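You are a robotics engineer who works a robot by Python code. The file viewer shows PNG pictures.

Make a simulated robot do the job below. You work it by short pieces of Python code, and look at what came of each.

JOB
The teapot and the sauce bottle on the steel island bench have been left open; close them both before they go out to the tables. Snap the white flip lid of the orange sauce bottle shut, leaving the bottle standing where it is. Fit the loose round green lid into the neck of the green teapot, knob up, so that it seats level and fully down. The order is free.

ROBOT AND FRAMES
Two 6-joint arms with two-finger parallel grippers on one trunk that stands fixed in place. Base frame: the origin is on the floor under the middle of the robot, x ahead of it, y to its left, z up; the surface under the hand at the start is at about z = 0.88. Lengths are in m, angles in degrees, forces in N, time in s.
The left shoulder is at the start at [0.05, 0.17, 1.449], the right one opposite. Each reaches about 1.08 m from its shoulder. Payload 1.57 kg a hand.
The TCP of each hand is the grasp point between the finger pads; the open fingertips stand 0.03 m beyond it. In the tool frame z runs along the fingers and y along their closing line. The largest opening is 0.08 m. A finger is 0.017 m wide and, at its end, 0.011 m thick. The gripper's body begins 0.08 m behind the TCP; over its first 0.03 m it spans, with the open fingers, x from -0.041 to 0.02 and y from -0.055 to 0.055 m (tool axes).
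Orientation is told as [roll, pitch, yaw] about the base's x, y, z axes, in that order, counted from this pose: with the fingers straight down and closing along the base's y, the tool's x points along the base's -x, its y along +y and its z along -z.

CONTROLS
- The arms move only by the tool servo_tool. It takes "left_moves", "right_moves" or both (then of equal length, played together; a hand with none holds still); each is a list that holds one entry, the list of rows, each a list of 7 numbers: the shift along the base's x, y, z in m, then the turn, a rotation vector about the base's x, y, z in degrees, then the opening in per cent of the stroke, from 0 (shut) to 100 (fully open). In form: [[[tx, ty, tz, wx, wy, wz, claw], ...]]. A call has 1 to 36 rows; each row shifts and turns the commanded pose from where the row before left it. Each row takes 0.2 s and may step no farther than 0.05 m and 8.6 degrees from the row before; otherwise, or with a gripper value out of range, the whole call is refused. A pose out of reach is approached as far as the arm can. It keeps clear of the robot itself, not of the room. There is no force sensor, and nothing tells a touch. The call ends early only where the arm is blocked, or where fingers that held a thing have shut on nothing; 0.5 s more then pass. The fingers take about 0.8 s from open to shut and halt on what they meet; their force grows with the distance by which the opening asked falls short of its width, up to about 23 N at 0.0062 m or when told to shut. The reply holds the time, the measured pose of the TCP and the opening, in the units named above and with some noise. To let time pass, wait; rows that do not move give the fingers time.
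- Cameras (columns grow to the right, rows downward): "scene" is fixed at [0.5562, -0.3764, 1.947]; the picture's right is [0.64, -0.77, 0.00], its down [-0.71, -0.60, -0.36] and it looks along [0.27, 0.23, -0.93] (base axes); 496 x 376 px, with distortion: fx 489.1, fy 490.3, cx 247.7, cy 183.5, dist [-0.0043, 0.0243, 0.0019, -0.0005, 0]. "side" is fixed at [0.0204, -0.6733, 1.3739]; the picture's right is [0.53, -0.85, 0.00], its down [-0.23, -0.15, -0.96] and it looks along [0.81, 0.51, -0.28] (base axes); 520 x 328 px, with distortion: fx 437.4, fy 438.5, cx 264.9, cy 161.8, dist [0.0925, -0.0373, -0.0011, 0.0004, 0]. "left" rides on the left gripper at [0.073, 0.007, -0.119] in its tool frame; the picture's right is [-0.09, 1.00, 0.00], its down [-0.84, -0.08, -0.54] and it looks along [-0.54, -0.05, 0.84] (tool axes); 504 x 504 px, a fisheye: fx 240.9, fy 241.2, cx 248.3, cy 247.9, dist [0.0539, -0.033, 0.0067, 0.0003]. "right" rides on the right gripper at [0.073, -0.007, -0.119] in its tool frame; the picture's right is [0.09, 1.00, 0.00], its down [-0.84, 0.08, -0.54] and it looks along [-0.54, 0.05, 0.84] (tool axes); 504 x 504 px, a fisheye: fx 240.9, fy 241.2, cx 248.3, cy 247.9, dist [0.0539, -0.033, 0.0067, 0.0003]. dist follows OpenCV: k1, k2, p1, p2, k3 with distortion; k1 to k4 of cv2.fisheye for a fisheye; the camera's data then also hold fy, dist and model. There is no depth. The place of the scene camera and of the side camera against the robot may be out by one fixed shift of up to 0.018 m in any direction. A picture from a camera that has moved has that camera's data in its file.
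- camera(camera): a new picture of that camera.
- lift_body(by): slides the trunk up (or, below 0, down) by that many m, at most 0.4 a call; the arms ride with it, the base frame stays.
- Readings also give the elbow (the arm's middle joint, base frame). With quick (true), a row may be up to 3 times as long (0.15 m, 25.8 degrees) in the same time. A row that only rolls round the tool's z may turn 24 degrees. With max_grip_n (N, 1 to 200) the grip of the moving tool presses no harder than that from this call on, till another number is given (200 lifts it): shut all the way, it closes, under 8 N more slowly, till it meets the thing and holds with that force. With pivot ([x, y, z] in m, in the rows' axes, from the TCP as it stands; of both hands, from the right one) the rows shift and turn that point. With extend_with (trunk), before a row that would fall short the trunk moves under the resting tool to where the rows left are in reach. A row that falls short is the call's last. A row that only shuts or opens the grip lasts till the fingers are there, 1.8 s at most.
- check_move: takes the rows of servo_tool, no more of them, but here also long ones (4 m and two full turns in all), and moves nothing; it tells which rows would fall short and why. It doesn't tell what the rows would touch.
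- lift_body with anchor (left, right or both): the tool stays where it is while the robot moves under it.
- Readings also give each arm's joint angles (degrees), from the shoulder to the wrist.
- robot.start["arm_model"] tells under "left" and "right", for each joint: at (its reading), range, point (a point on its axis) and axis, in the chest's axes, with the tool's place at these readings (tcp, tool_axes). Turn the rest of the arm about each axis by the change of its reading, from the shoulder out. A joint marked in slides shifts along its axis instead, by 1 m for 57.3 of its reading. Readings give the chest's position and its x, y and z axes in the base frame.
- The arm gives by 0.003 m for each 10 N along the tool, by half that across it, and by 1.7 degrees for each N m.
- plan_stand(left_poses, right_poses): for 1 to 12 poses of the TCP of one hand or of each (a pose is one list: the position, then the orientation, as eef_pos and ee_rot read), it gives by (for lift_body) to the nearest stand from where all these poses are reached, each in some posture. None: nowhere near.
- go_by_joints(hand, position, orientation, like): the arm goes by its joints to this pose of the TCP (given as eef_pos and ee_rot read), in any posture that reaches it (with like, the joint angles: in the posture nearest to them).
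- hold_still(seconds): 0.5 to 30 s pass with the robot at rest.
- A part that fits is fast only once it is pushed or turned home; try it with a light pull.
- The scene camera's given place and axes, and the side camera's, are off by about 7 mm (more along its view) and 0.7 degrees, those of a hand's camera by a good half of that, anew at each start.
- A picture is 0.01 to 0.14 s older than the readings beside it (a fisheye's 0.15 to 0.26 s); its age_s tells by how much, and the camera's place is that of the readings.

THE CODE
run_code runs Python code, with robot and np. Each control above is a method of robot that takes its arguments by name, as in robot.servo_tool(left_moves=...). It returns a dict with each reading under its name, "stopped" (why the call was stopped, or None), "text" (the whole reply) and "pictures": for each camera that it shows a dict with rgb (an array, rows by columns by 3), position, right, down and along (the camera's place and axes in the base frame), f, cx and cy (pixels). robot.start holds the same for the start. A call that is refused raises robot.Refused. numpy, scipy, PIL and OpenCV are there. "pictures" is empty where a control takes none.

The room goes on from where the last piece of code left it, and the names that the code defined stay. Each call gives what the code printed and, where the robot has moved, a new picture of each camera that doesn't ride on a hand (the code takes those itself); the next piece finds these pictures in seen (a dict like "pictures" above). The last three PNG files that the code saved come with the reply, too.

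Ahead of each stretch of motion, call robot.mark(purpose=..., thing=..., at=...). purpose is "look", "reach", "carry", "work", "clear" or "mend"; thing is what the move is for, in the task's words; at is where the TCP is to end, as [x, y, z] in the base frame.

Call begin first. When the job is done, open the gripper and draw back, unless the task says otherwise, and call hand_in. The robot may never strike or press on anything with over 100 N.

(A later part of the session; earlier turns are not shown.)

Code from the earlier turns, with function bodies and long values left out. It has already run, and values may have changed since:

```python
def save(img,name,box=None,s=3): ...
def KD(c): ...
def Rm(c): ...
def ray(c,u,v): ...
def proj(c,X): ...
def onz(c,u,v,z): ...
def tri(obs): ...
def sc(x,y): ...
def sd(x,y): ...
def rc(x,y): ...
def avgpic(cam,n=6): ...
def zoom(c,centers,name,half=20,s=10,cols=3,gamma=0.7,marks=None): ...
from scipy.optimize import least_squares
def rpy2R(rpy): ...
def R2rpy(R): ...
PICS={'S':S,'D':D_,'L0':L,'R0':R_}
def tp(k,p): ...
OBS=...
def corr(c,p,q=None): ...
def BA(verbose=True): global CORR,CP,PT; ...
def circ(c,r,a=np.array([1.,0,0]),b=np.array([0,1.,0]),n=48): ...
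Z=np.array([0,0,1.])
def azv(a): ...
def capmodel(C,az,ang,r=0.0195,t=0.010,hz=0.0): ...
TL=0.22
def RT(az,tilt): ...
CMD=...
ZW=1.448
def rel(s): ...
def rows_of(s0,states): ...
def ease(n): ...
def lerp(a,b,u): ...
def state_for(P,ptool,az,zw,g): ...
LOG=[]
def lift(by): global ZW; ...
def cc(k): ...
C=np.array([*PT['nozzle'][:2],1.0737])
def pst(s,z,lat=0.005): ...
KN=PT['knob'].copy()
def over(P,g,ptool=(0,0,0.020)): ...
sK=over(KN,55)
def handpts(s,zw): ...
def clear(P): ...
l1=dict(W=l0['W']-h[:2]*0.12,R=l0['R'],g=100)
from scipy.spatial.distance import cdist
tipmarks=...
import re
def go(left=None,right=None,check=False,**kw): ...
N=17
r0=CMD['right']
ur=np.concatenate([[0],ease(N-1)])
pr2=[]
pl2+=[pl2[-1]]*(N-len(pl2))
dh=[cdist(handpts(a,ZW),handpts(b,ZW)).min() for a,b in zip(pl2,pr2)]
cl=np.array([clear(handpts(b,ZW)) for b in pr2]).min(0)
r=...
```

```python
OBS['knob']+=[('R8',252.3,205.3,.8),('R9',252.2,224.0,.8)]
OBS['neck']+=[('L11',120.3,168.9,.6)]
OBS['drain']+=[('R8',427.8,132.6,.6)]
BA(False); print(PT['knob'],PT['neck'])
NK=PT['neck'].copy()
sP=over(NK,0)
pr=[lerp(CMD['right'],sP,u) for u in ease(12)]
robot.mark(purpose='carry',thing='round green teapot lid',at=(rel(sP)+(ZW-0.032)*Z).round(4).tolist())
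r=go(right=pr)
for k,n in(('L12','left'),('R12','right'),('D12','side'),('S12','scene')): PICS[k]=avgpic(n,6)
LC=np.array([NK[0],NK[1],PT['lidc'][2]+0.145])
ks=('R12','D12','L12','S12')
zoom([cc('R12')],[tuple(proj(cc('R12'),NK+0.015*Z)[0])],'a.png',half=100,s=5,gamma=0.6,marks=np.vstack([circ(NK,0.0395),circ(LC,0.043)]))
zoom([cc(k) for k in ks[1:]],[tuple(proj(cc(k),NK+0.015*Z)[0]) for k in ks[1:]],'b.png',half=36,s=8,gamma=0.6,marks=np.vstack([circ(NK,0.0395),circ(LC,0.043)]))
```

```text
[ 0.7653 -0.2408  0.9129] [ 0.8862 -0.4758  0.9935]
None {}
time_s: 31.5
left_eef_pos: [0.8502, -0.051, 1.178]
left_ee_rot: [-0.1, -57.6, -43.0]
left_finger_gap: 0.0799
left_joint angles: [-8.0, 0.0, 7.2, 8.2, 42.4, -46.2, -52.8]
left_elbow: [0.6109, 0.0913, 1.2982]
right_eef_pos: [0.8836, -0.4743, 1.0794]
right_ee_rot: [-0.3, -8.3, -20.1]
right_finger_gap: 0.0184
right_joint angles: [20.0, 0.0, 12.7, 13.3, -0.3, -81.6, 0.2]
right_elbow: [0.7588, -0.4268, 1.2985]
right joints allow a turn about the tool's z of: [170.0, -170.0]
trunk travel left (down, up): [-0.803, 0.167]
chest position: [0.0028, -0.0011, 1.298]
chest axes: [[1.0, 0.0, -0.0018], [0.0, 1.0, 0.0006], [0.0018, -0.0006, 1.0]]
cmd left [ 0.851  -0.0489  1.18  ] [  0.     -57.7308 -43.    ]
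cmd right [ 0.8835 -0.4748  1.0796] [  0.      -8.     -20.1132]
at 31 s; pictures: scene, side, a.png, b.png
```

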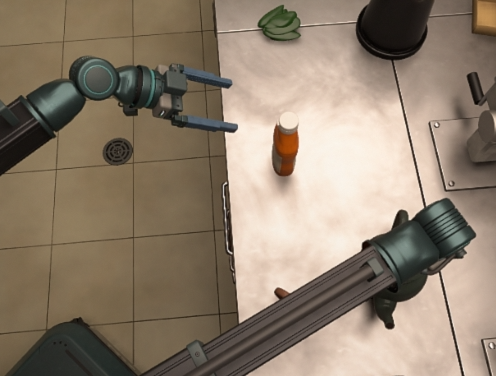

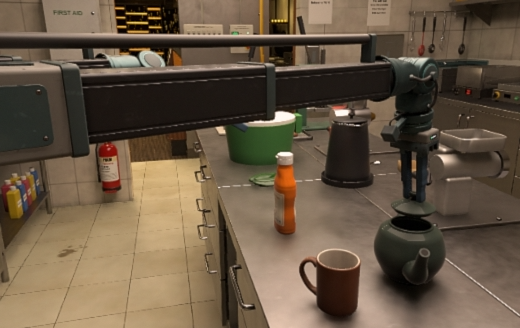

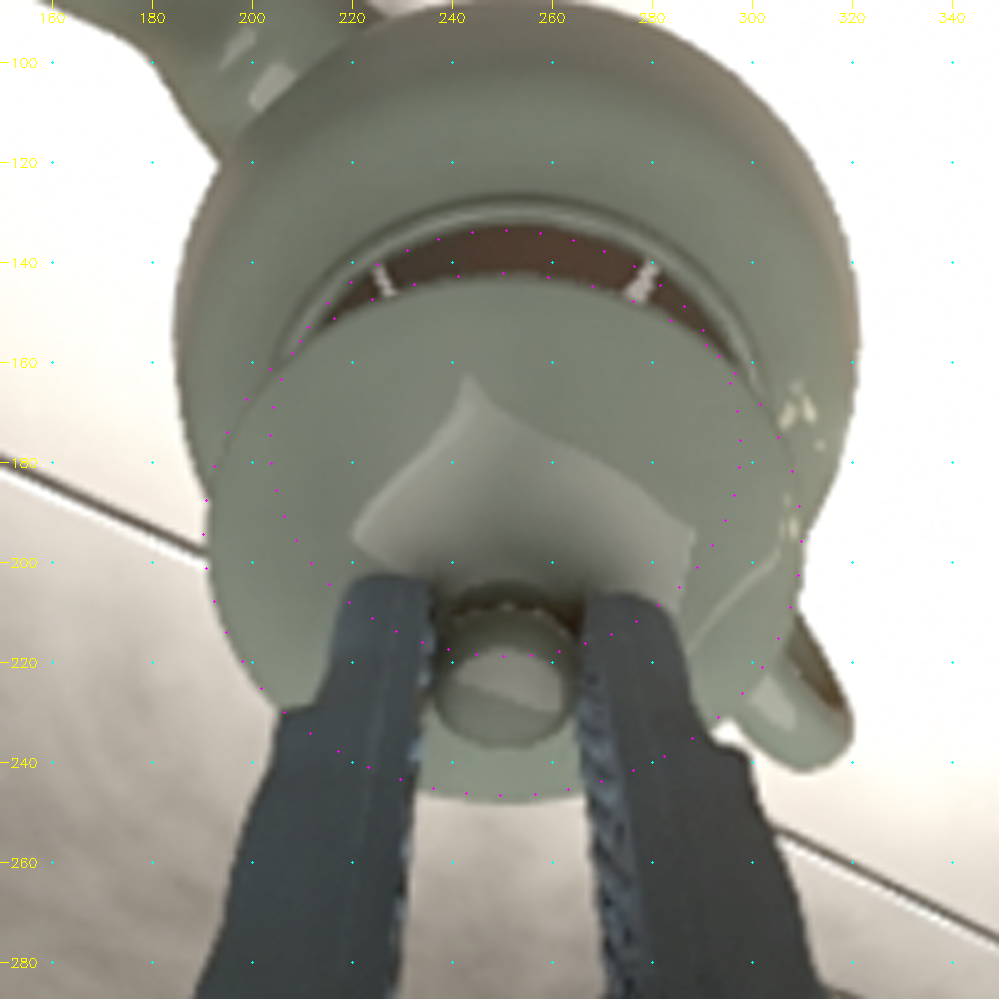

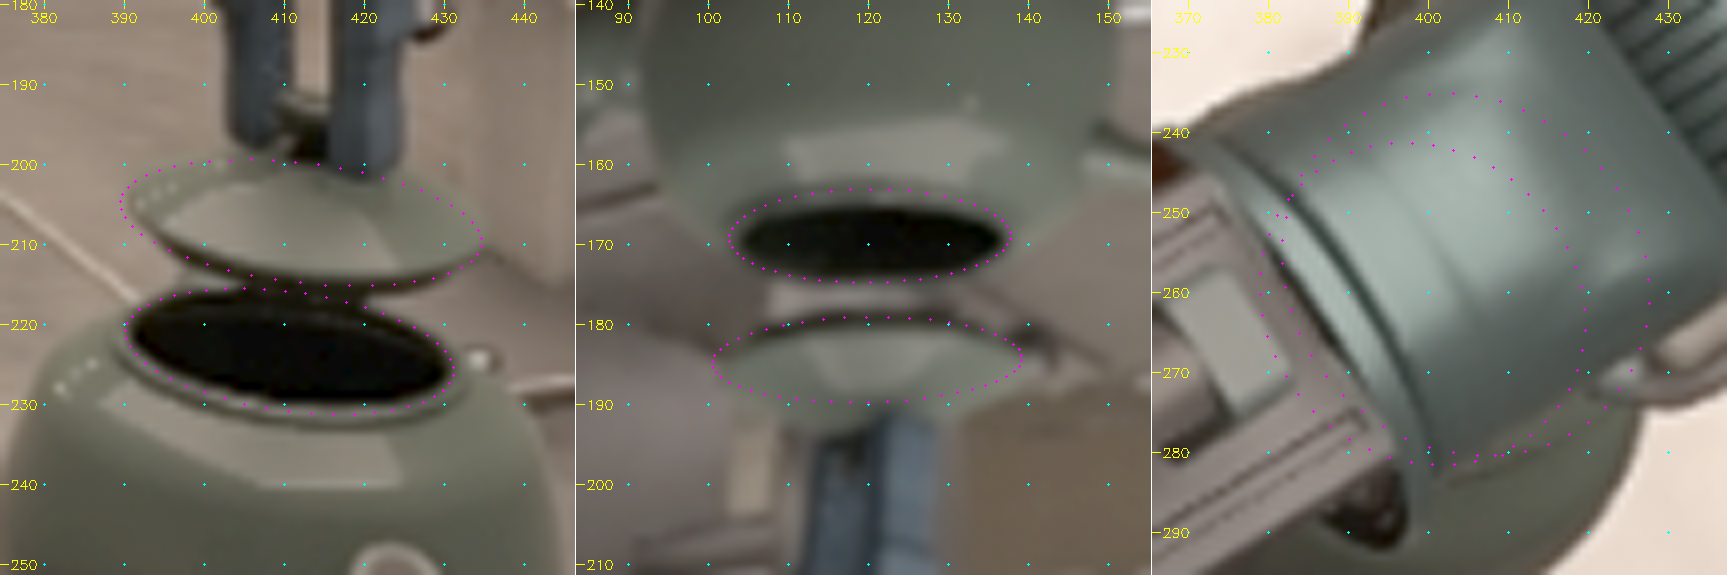

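```python
from scipy.ndimage import map_coordinates, gaussian_filter
def edges(c,cen,rad,angs,sign,rng=3.0,ch=None,minstr=0):
    im=c['rgb'].astype(float); g=gaussian_filter(im[...,1] if ch is None else im@np.array(ch),0.6); out=[]
    for a in angs:
        p=proj(c,cen+rad*azv(a))[0]; t=proj(c,cen+rad*azv(a+1))[0]-p; n=np.array([t[1],-t[0]])/np.linalg.norm(t)
        if n@(p-proj(c,cen)[0])<0: n=-n
        s=np.arange(-rng,rng+.01,.1); q=p+s[:,None]*n
        d=np.gradient(map_coordinates(g,[q[:,1],q[:,0]],order=3),.1); d=np.abs(d) if sign==0 else d*sign
        i=d.argmax()
        if 0<i<len(s)-1 and d[i]>minstr: out.append(q[i])
    return np.array(out)
def fitc(c,px,z,r=None):
    P=np.array([onz(c,u,v,z)[:2] for u,v in px])
    o=least_squares(lambda x:np.linalg.norm(P-x[:2],axis=1)-(x[2] if r is None else r),[*NK[:2],0.04],loss='soft_l1',f_scale=0.0003)
    return o.x-[*NK[:2],0],np.median(np.abs(o.fun)),len(P)
c=cc('R12')
eN=edges(c,NK,0.0395,np.arange(105,216,3),1,4); eL=edges(c,LC,0.043,np.r_[np.arange(115,206,3),np.arange(-35,-4,2)],0,3)
for z in(0.992,0.9935,0.995): print('neck R',z,fitc(c,eN,z),fitc(c,eN,z,0.0392))
for z in(1.027,1.029,1.031): print('lid R',z,fitc(c,eL,z))
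print('neck S',fitc(cc('S'),edges(cc('S'),NK,0.0392,np.arange(-130,130,5),1,2),0.9935))
print('lid S',fitc(cc('S'),edges(cc('S'),PT['lidc'],0.043,np.arange(0,360,5),1,2),0.8840))
# pot body outline in the hand camera gives the sideways centre
eB=edges(c,NK-0.045*Z,0.072,np.r_[np.arange(60,125,3),np.arange(225,270,3)],1,6)
print('body',fitc(c,eB,NK[2]-0.045))
```

```text
neck R 0.992 (array([-0.0001,  0.0019,  0.0402]), np.float64(0.0003387924498419251), 36) (array([-0.0011,  0.0023,  0.04  ]), np.float64(0.0002893647341556463), 36)
neck R 0.9935 (array([-0.0007,  0.0021,  0.0398]), np.float64(0.0003363030588764346), 36) (array([-0.0014,  0.0023,  0.04  ]), np.float64(0.00028945864712624433), 36)
neck R 0.995 (array([-0.0014,  0.0022,  0.0395]), np.float64(0.0003338103196530405), 36) (array([-0.0018,  0.0024,  0.04  ]), np.float64(0.00032110371648911076), 36)
lid R 1.027 (array([0.0025, 0.0003, 0.0444]), np.float64(0.0001534870913595908), 46)
lid R 1.029 (array([0.0013, 0.0006, 0.0438]), np.float64(0.00015116823941387775), 46)
lid R 1.031 (array([0.0002, 0.0009, 0.0432]), np.float64(0.0001488492553440822), 46)
neck S (array([0.0005, 0.    , 0.0391]), np.float64(0.00014387162775610085), 52)
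lid S (array([-0.1201,  0.2345,  0.0429]), np.float64(0.00010675569944531421), 72)
body (array([0.0002, 0.0018, 0.0697]), np.float64(0.0002992596858294033), 37)
at 31 s; pictures: none, as the robot has not moved
```

```python
s=dict(CMD['right']); s['W']=s['W']+np.array([-0.0010,0.0012])
r=go(right=[s])
r=lift(-0.021)
for k,n in(('L13','left'),('R13','right'),('D13','side')): PICS[k]=avgpic(n,6)
LC2=LC-0.021*Z
zoom([cc('R13')],[tuple(proj(cc('R13'),NK+0.0*Z)[0])],'a.png',half=100,s=5,gamma=0.6,marks=np.vstack([circ(NK,0.0392),circ(LC2,0.043)]))
zoom([cc(k) for k in('D13','L13')],[tuple(proj(cc(k),NK+0.01*Z)[0]) for k in('D13','L13')],'b.png',half=32,s=12,gamma=0.6,marks=np.vstack([circ(NK,0.0425),circ(LC2,0.043)]))
c=cc('R13')
eL=edges(c,LC2,0.043,np.r_[np.arange(115,206,3),np.arange(-35,-4,2)],0,3); print('lid',fitc(c,eL,1.010))
eB=edges(c,NK-0.045*Z,0.070,np.r_[np.arange(60,125,3),np.arange(225,270,3)],1,6); print('body',fitc(c,eB,NK[2]-0.045))
```

```text
None {}
time_s: 32.1
left_eef_pos: [0.8503, -0.0511, 1.178]
left_ee_rot: [-0.1, -57.6, -43.0]
left_finger_gap: 0.0799
left_joint angles: [-8.0, 0.0, 7.2, 8.2, 42.4, -46.2, -52.8]
left_elbow: [0.6109, 0.0913, 1.2982]
right_eef_pos: [0.8806, -0.4738, 1.0778]
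right_ee_rot: [-0.3, -8.3, -20.1]
right_finger_gap: 0.0184
right_joint angles: [19.9, 0.0, 12.6, 13.3, -0.3, -81.6, 0.2]
right_elbow: [0.7584, -0.4272, 1.2982]
right joints allow a turn about the tool's z of: [170.0, -170.0]
trunk travel left (down, up): [-0.803, 0.167]
chest position: [0.0028, -0.0012, 1.298]
chest axes: [[1.0, 0.0, -0.0019], [0.0, 1.0, 0.0007], [0.0019, -0.0007, 1.0]]
cmd left [ 0.851  -0.0489  1.18  ] [  0.     -57.7308 -43.    ]
cmd right [ 0.8825 -0.4736  1.0796] [  0.      -8.     -20.1132]
None
time_s: 33.0
left_eef_pos: [0.8521, -0.0493, 1.1584]
left_ee_rot: [0.1, -57.7, -43.0]
left_finger_gap: 0.0799
left_joint angles: [-8.0, 0.0, 7.2, 8.2, 42.3, -46.2, -52.8]
left_elbow: [0.6142, 0.0921, 1.2804]
right_eef_pos: [0.8814, -0.4738, 1.0583]
right_ee_rot: [-0.3, -8.3, -20.1]
right_finger_gap: 0.0184
right_joint angles: [19.9, 0.0, 12.6, 13.3, -0.3, -81.6, 0.2]
right_elbow: [0.7571, -0.4248, 1.2768]
trunk travel left (down, up): [-0.782, 0.188]
chest position: [0.0026, -0.0011, 1.2773]
chest axes: [[1.0, 0.0, -0.0017], [0.0, 1.0, 0.0006], [0.0017, -0.0006, 1.0]]
cmd left [ 0.851  -0.0489  1.159 ] [  0.     -57.7308 -43.    ]
cmd right [ 0.8825 -0.4736  1.0586] [  0.      -8.     -20.1132]
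lid (array([0.0004, 0.0007, 0.0437]), np.float64(0.0002386339699880849), 40)
body (array([0.0018, 0.0013, 0.0707]), np.float64(0.0004184257574973843), 37)
at 33 s; pictures: scene, side, a.png, b.png
```

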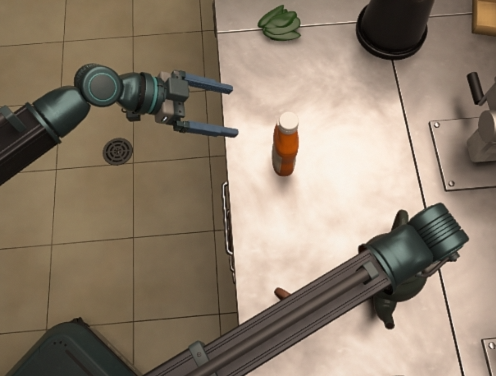

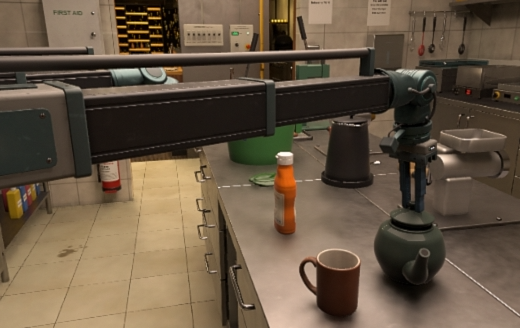

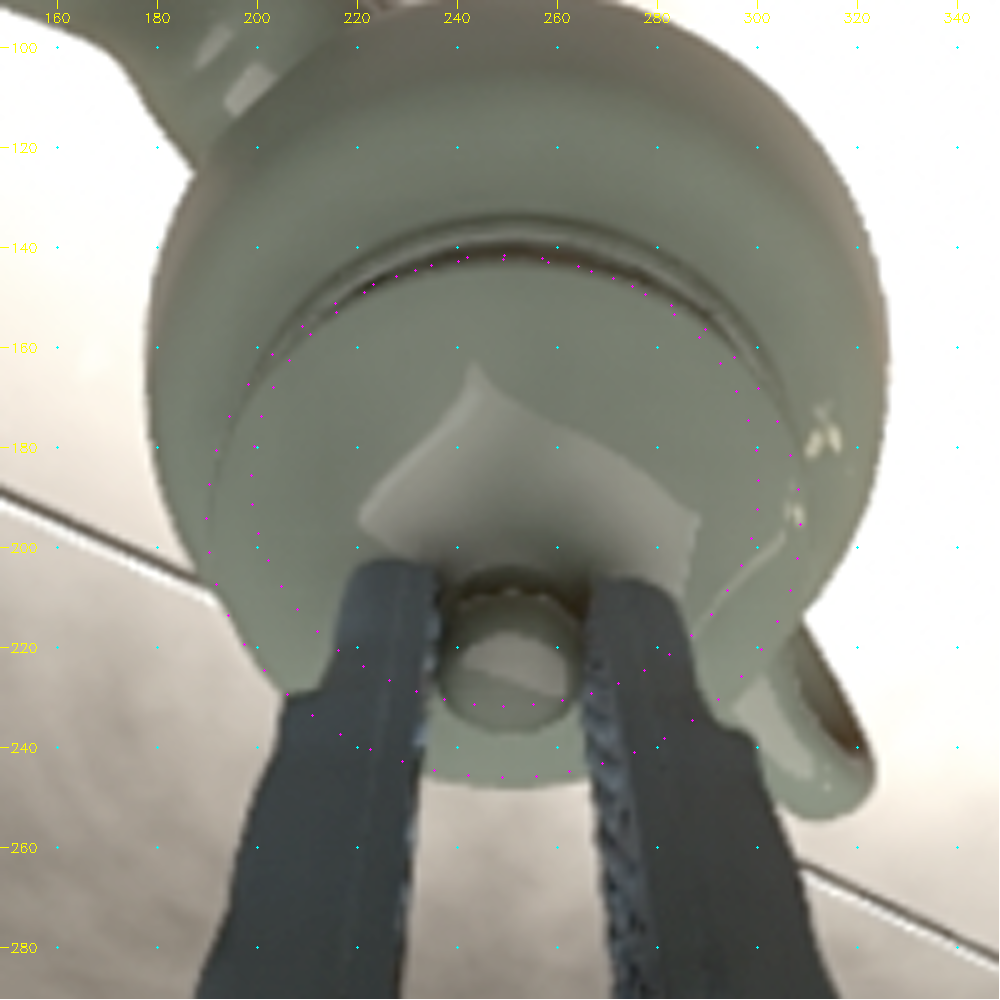

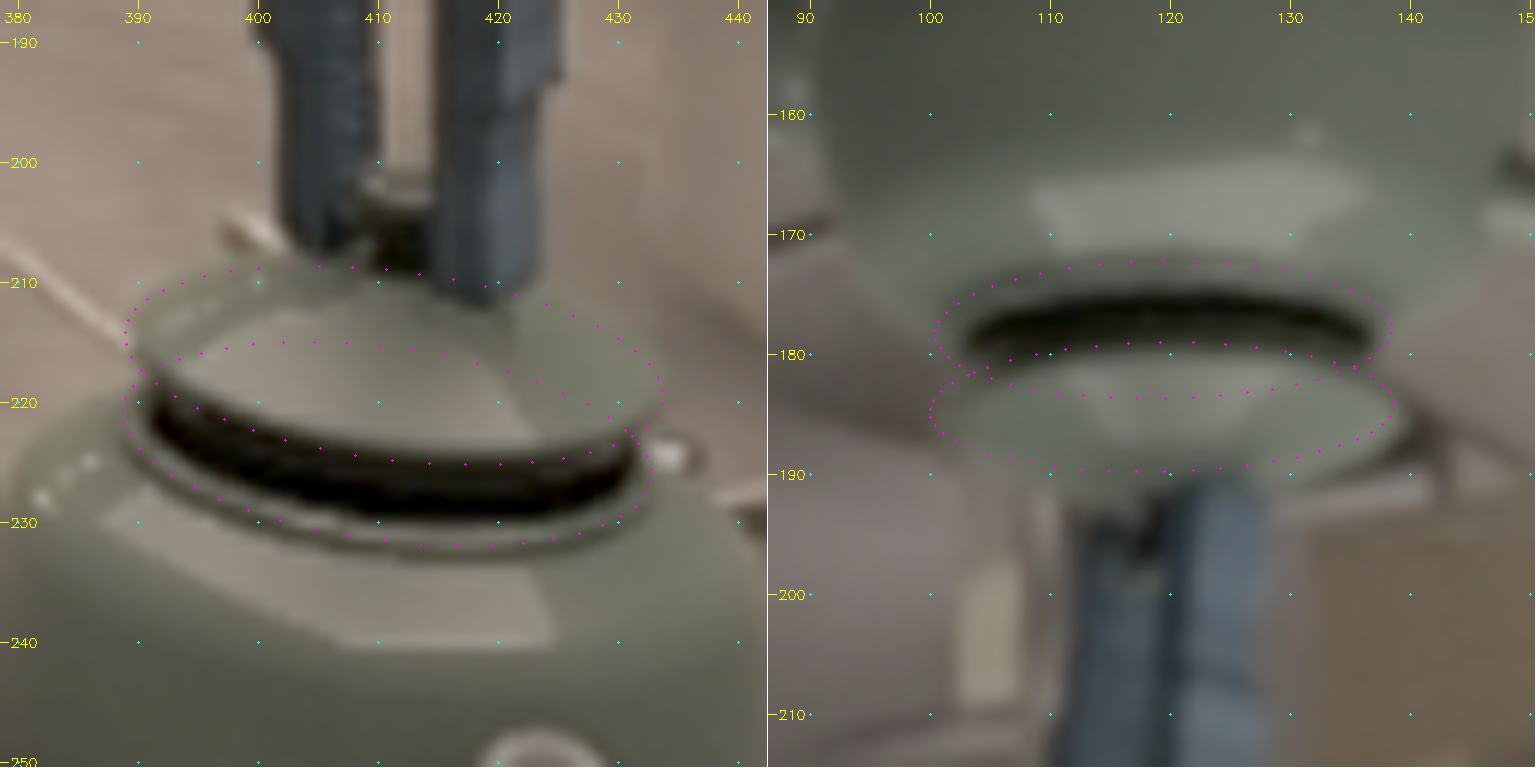

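```python
r=lift(-0.0145)
for k,n in(('L14','left'),('R14','right'),('D14','side')): PICS[k]=avgpic(n,6)
LC3=LC2-0.0125*Z
zoom([cc('R13'),cc('R14')],[(250,190)]*2,'a.png',half=80,s=5,gamma=0.6)
zoom([cc(k) for k in('D14','L14')],[tuple(proj(cc(k),NK+0.01*Z)[0]) for k in('D14','L14')],'b.png',half=32,s=12,gamma=0.6,marks=np.vstack([circ(LC3,0.043)]))
```

```text
None
time_s: 33.9
left_eef_pos: [0.8506, -0.0503, 1.144]
left_ee_rot: [-0.1, -57.8, -43.0]
left_finger_gap: 0.0799
left_joint angles: [-8.0, 0.0, 7.2, 8.2, 42.4, -46.1, -52.9]
left_elbow: [0.6111, 0.0936, 1.2633]
right_eef_pos: [0.8827, -0.4731, 1.0425]
right_ee_rot: [-0.3, -8.2, -20.0]
right_finger_gap: 0.0186
right_joint angles: [20.0, 0.0, 12.6, 13.3, -0.2, -81.6, 0.1]
right_elbow: [0.7578, -0.4253, 1.263]
trunk travel left (down, up): [-0.768, 0.202]
chest position: [0.0023, -0.0006, 1.2625]
chest axes: [[1.0, 0.0, -0.0018], [0.0, 1.0, 0.0006], [0.0018, -0.0006, 1.0]]
cmd left [ 0.851  -0.0489  1.1445] [  0.     -57.7308 -43.    ]
cmd right [ 0.8825 -0.4736  1.0441] [  0.      -8.     -20.1132]
at 34 s; pictures: scene, side, a.png, b.png
```

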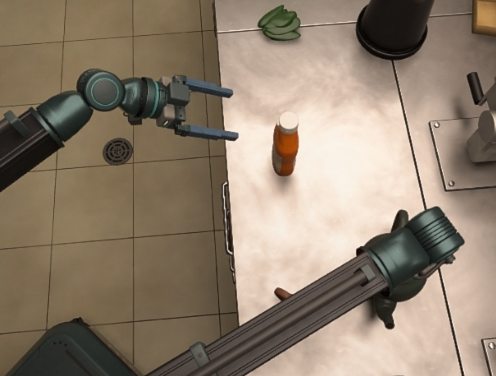

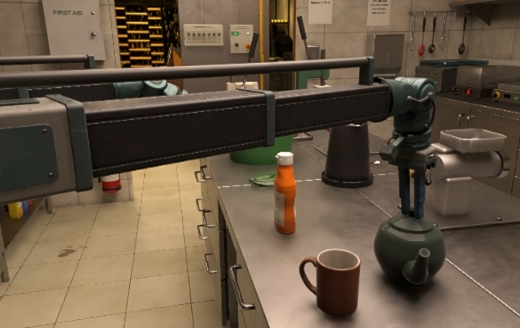

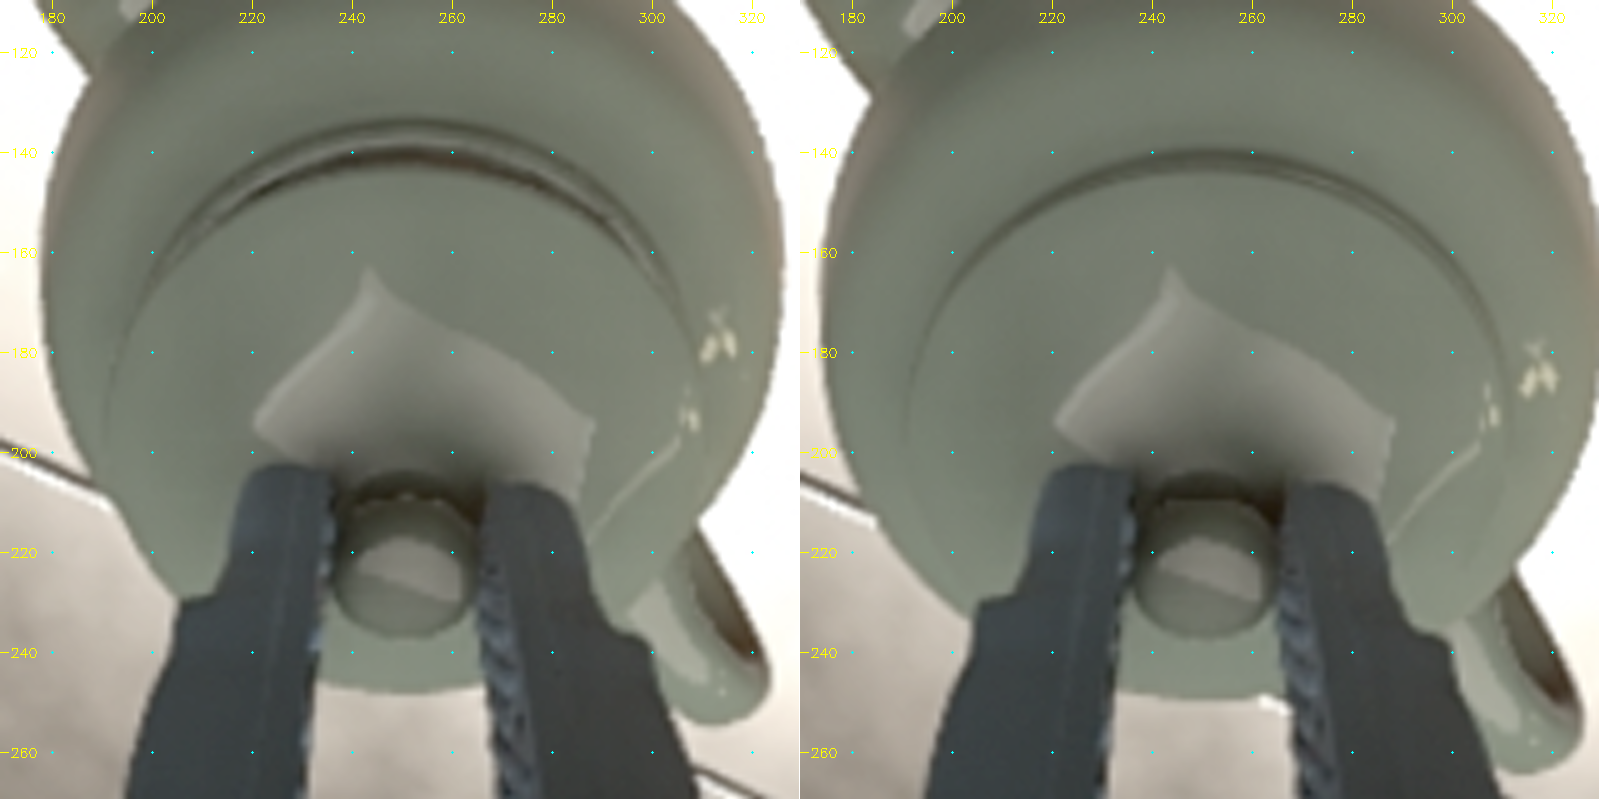

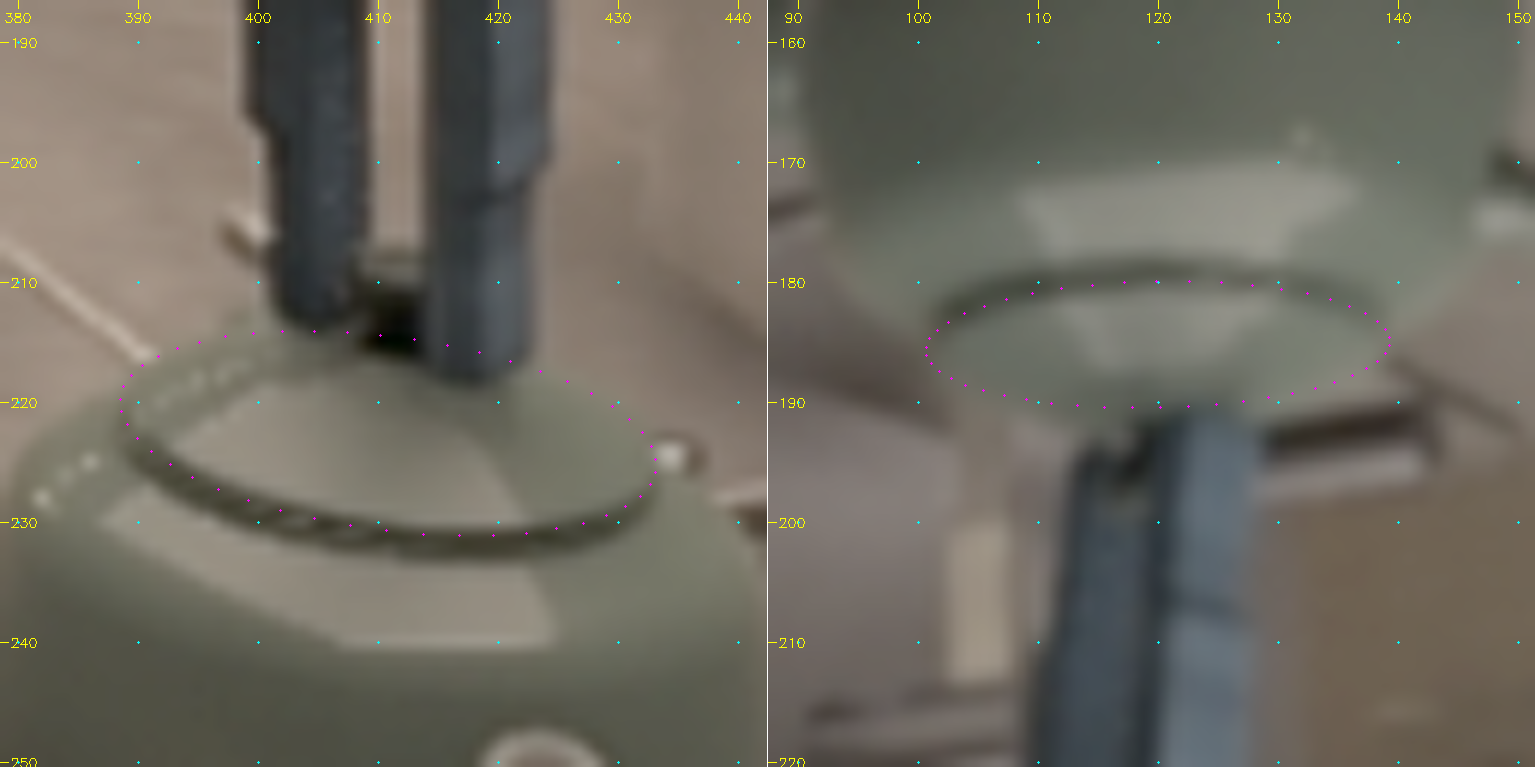

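```python
robot.mark(purpose='work',thing='round green teapot lid, pressed home',at=(rel(CMD['right'])+(ZW-0.003)*Z).round(4).tolist())
r=lift(-0.003)
for k,n in(('L15','left'),('R15','right'),('D15','side')): PICS[k]=avgpic(n,6)
zoom([cc('R14'),cc('R15')],[(250,190)]*2,'a.png',half=80,s=5,gamma=0.6)
zoom([cc(k) for k in('D14','D15')],[(411,218)]*2,'b.png',half=32,s=12,gamma=0.6,marks=np.vstack([circ(LC3,0.043)]))
def shift(a,b,box):
    x0,y0,x1,y1=box; A=gaussian_filter(PICS[a]['rgb'].astype(float).mean(2),.7); B=gaussian_filter(PICS[b]['rgb'].astype(float).mean(2),.7)
    Y,X=np.mgrid[y0:y1,x0:x1]
    return least_squares(lambda p:(map_coordinates(B,[Y+p[1],X+p[0]],order=3)*p[2]-A[y0:y1,x0:x1]).ravel(),[0.01,0.01,1],diff_step=1e-3).x
print('lid 13->14',shift('D14','D15',(392,219,428,230)),'hand',shift('D14','D15',(395,150,435,175)),'lid in hand',shift('R14','R15',(215,155,290,200)))
```

```text
None
time_s: 34.6
left_eef_pos: [0.8496, -0.0491, 1.1428]
left_ee_rot: [0.0, -57.6, -43.0]
left_finger_gap: 0.0799
left_joint angles: [-8.0, 0.0, 7.2, 8.3, 42.2, -46.3, -52.7]
left_elbow: [0.6175, 0.09, 1.2619]
right_eef_pos: [0.8828, -0.473, 1.0423]
right_ee_rot: [-0.1, -8.6, -20.1]
right_finger_gap: 0.0186
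right_joint angles: [20.0, 0.0, 12.7, 13.3, -0.1, -81.4, 0.1]
right_elbow: [0.756, -0.4282, 1.2606]
trunk travel left (down, up): [-0.765, 0.205]
chest position: [-0.0001, -0.0001, 1.2596]
chest axes: [[1.0, 0.0001, -0.0002], [-0.0001, 1.0, -0.0003], [0.0002, 0.0003, 1.0]]
cmd left [ 0.851  -0.0489  1.1415] [  0.     -57.7308 -43.    ]
cmd right [ 0.8825 -0.4736  1.0411] [  0.      -8.     -20.1132]
lid 13->14 [0.0079 0.008  0.9995] hand [-0.1682  0.1966  0.9841] lid in hand [ 0.0361 -0.1451  0.9582]
at 35 s; pictures: scene, side, a.png, b.png
```

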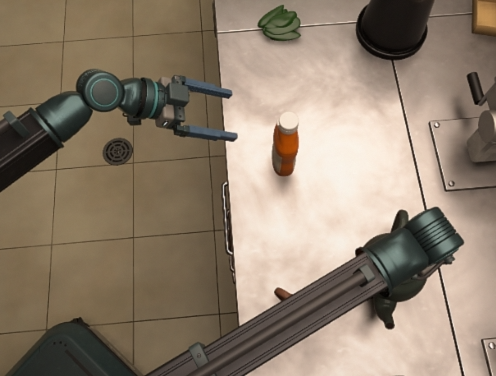

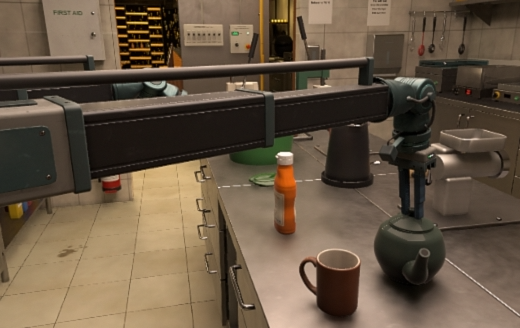

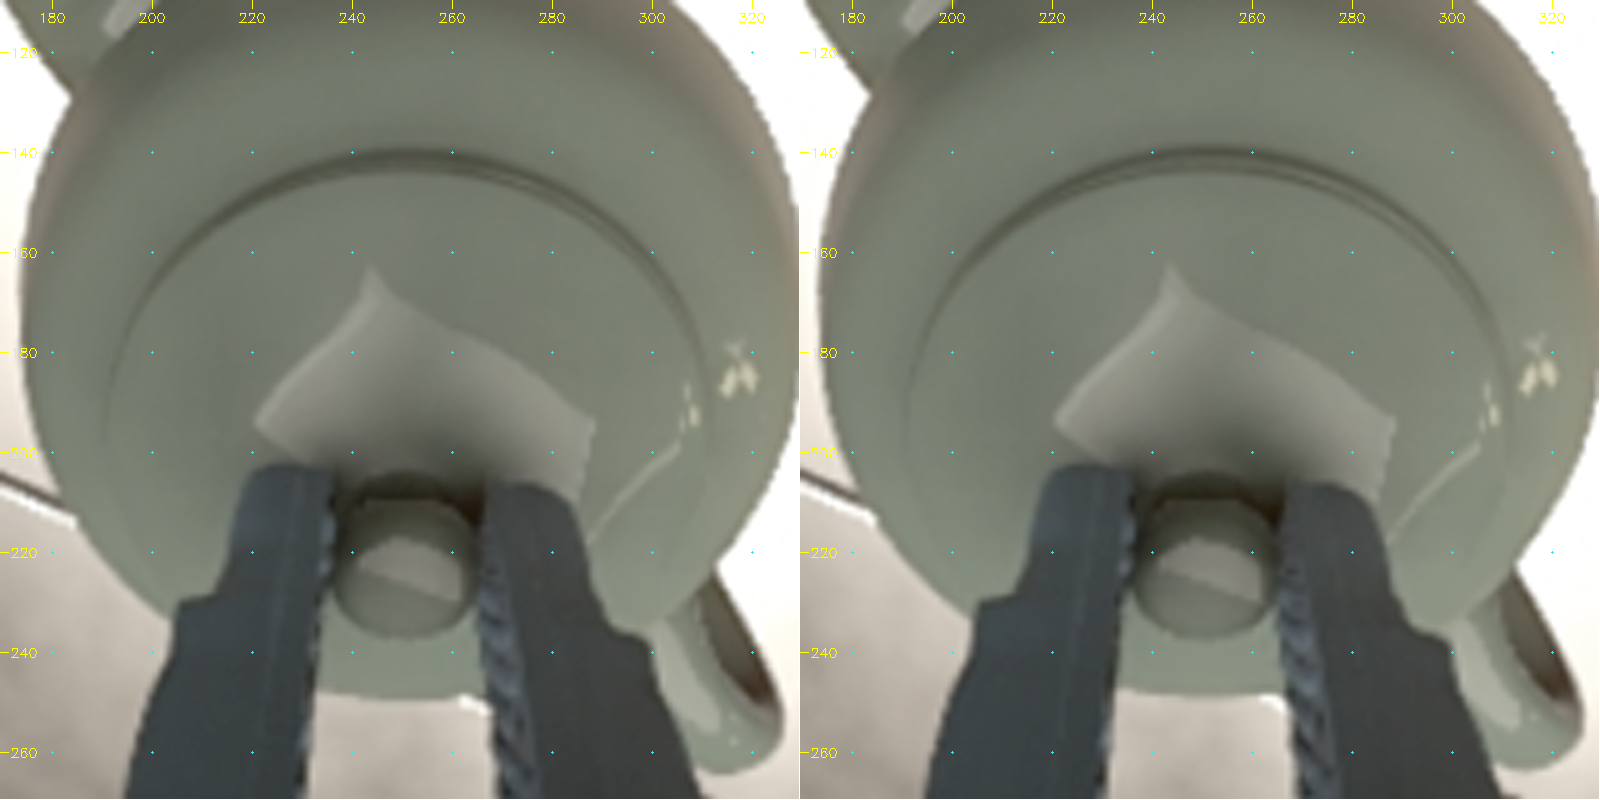

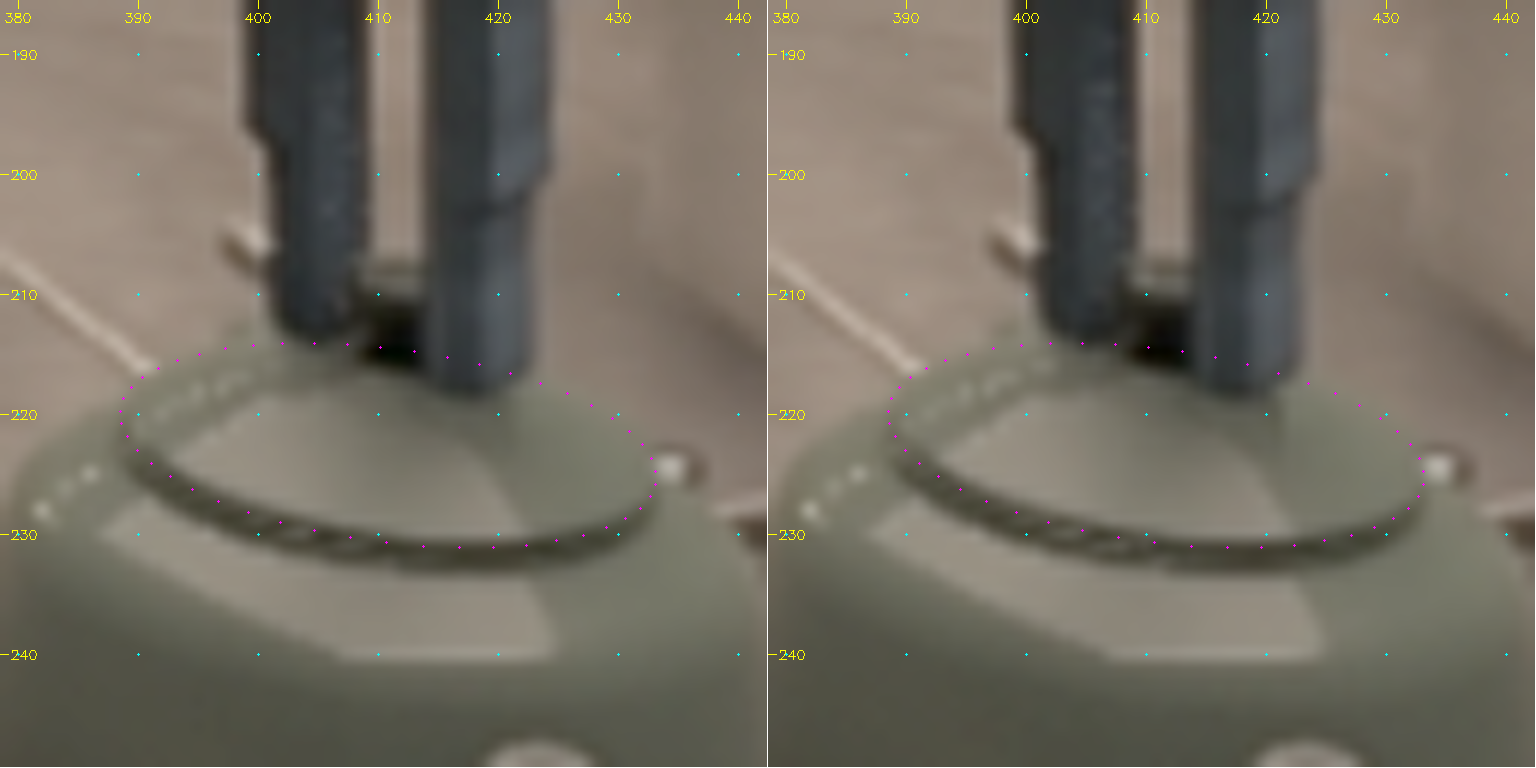

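```python
robot.mark(purpose='clear',thing='round green teapot lid',at=(rel(CMD['right'])+(ZW+0.13)*Z).round(4).tolist())
r=go(right=[dict(CMD['right'],g=75)])
if r['right_finger_gap']>0.045:
    r=lift(0.13)
for k,n in(('L16','left'),('R16','right'),('D16','side'),('S16','scene')): PICS[k]=avgpic(n,6)
zoom([cc(k) for k in('R16','D16','L16')],[tuple(proj(cc(k),NK)[0]) for k in('R16','D16','L16')],'a.png',half=48,s=6,gamma=0.6,marks=circ(LC3,0.043))
zoom([cc(k) for k in('S','S16','D','D16','L16')],[(287,142)]*2+[(287,188)]*2+[tuple(proj(cc('L16'),C)[0])],'b.png',half=50,s=5,cols=3,gamma=0.8)
print('bottle shift px',shift('D','D16',(272,180,298,236)),'pot',shift('D','D16',(372,240,448,285)),'mug',shift('D','D16',(300,245,362,315)))
print('knob now',tri([(cc('D16'),411.5,209.5),(cc('R16'),*proj(cc('R16'),LC3+0.029*Z)[0])]))
```

```text
None {}
time_s: 35.9
left_eef_pos: [0.8511, -0.0502, 1.1402]
left_ee_rot: [-0.1, -57.8, -43.0]
left_finger_gap: 0.0799
left_joint angles: [-8.0, 0.0, 7.2, 8.2, 42.5, -46.1, -52.9]
left_elbow: [0.6123, 0.0928, 1.2599]
right_eef_pos: [0.8824, -0.474, 1.0397]
right_ee_rot: [0.0, -8.2, -20.1]
right_finger_gap: 0.0606
right_joint angles: [20.0, 0.0, 12.6, 13.3, 0.0, -81.7, 0.0]
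right_elbow: [0.7563, -0.427, 1.2594]
right joints allow a turn about the tool's z of: [170.0, -170.0]
trunk travel left (down, up): [-0.765, 0.205]
chest position: [0.0026, -0.0011, 1.2585]
chest axes: [[1.0, 0.0, -0.0018], [0.0, 1.0, 0.0006], [0.0018, -0.0006, 1.0]]
cmd left [ 0.851  -0.0489  1.1415] [  0.     -57.7308 -43.    ]
cmd right [ 0.8825 -0.4736  1.0411] [  0.      -8.     -20.1132]
None
time_s: 37.9
left_eef_pos: [0.8514, -0.0502, 1.2699]
left_ee_rot: [-0.1, -57.7, -43.0]
left_finger_gap: 0.0799
left_joint angles: [-8.0, 0.0, 7.2, 8.2, 42.4, -46.1, -52.9]
left_elbow: [0.6141, 0.0899, 1.3866]
right_eef_pos: [0.883, -0.473, 1.1696]
right_ee_rot: [0.1, -8.1, -20.0]
right_finger_gap: 0.0606
right_joint angles: [20.0, 0.0, 12.7, 13.3, 0.0, -81.8, 0.0]
right_elbow: [0.756, -0.4274, 1.3877]
trunk travel left (down, up): [-0.895, 0.075]
chest position: [0.0019, -0.0024, 1.3896]
chest axes: [[1.0, 0.0, -0.0019], [0.0, 1.0, 0.0007], [0.0019, -0.0007, 1.0]]
cmd left [ 0.851  -0.0489  1.2715] [  0.     -57.7308 -43.    ]
cmd right [ 0.8825 -0.4736  1.1711] [  0.      -8.     -20.1132]
bottle shift px [ 0.0592 -0.0585  1.0139] pot [-0.0057 -0.0518  1.0201] mug [ 0.0323 -0.0165  1.0177]
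knob now (array([ 0.8865, -0.4757,  1.0234]), [0.0001, 0.0001])
at 38 s; pictures: scene, side, a.png, b.png
```

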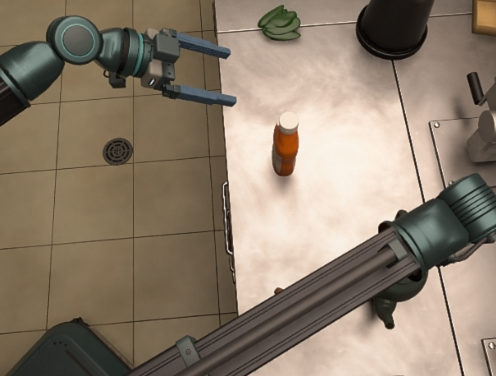

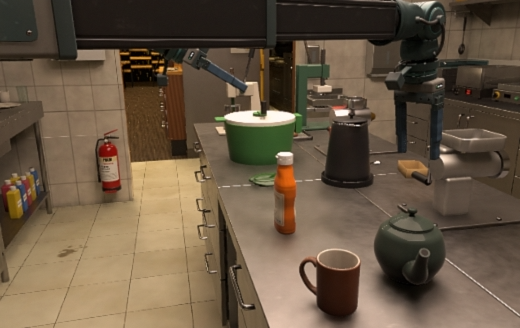

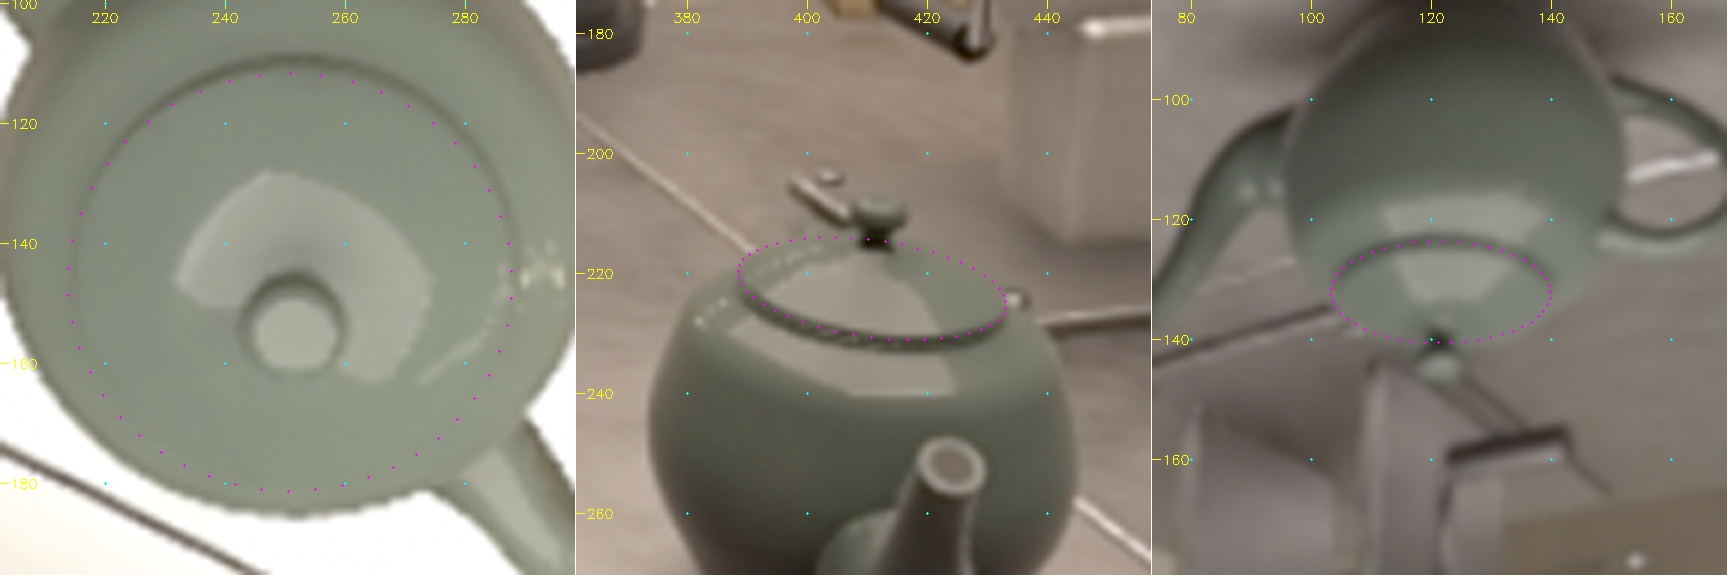

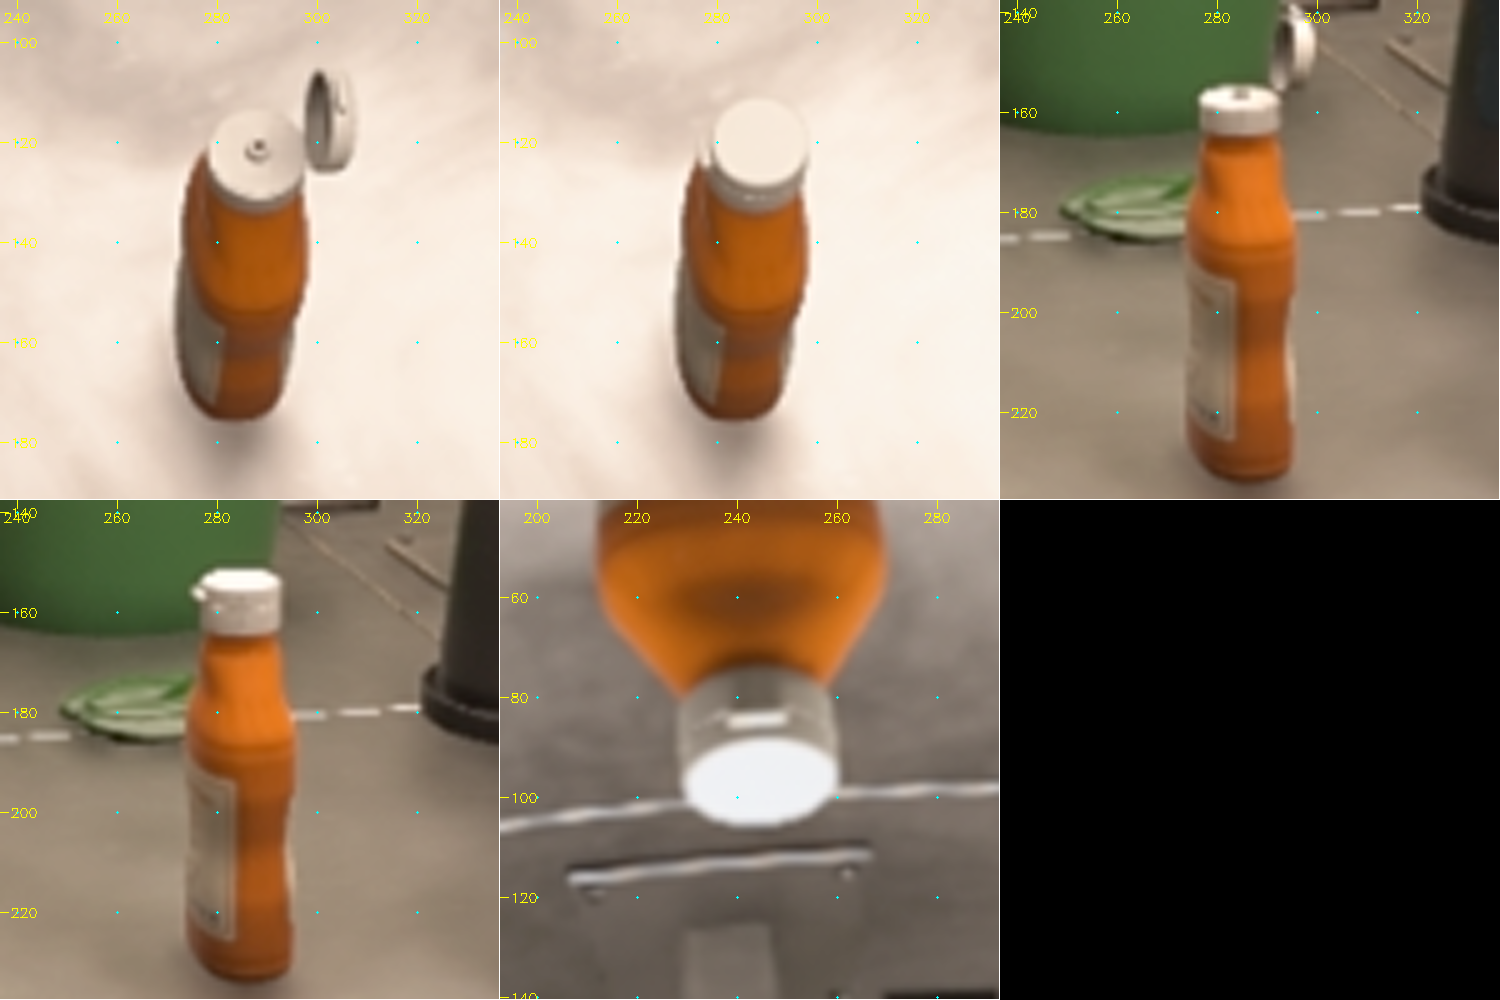

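Request:
hand_in()

```text
Handed in.
```

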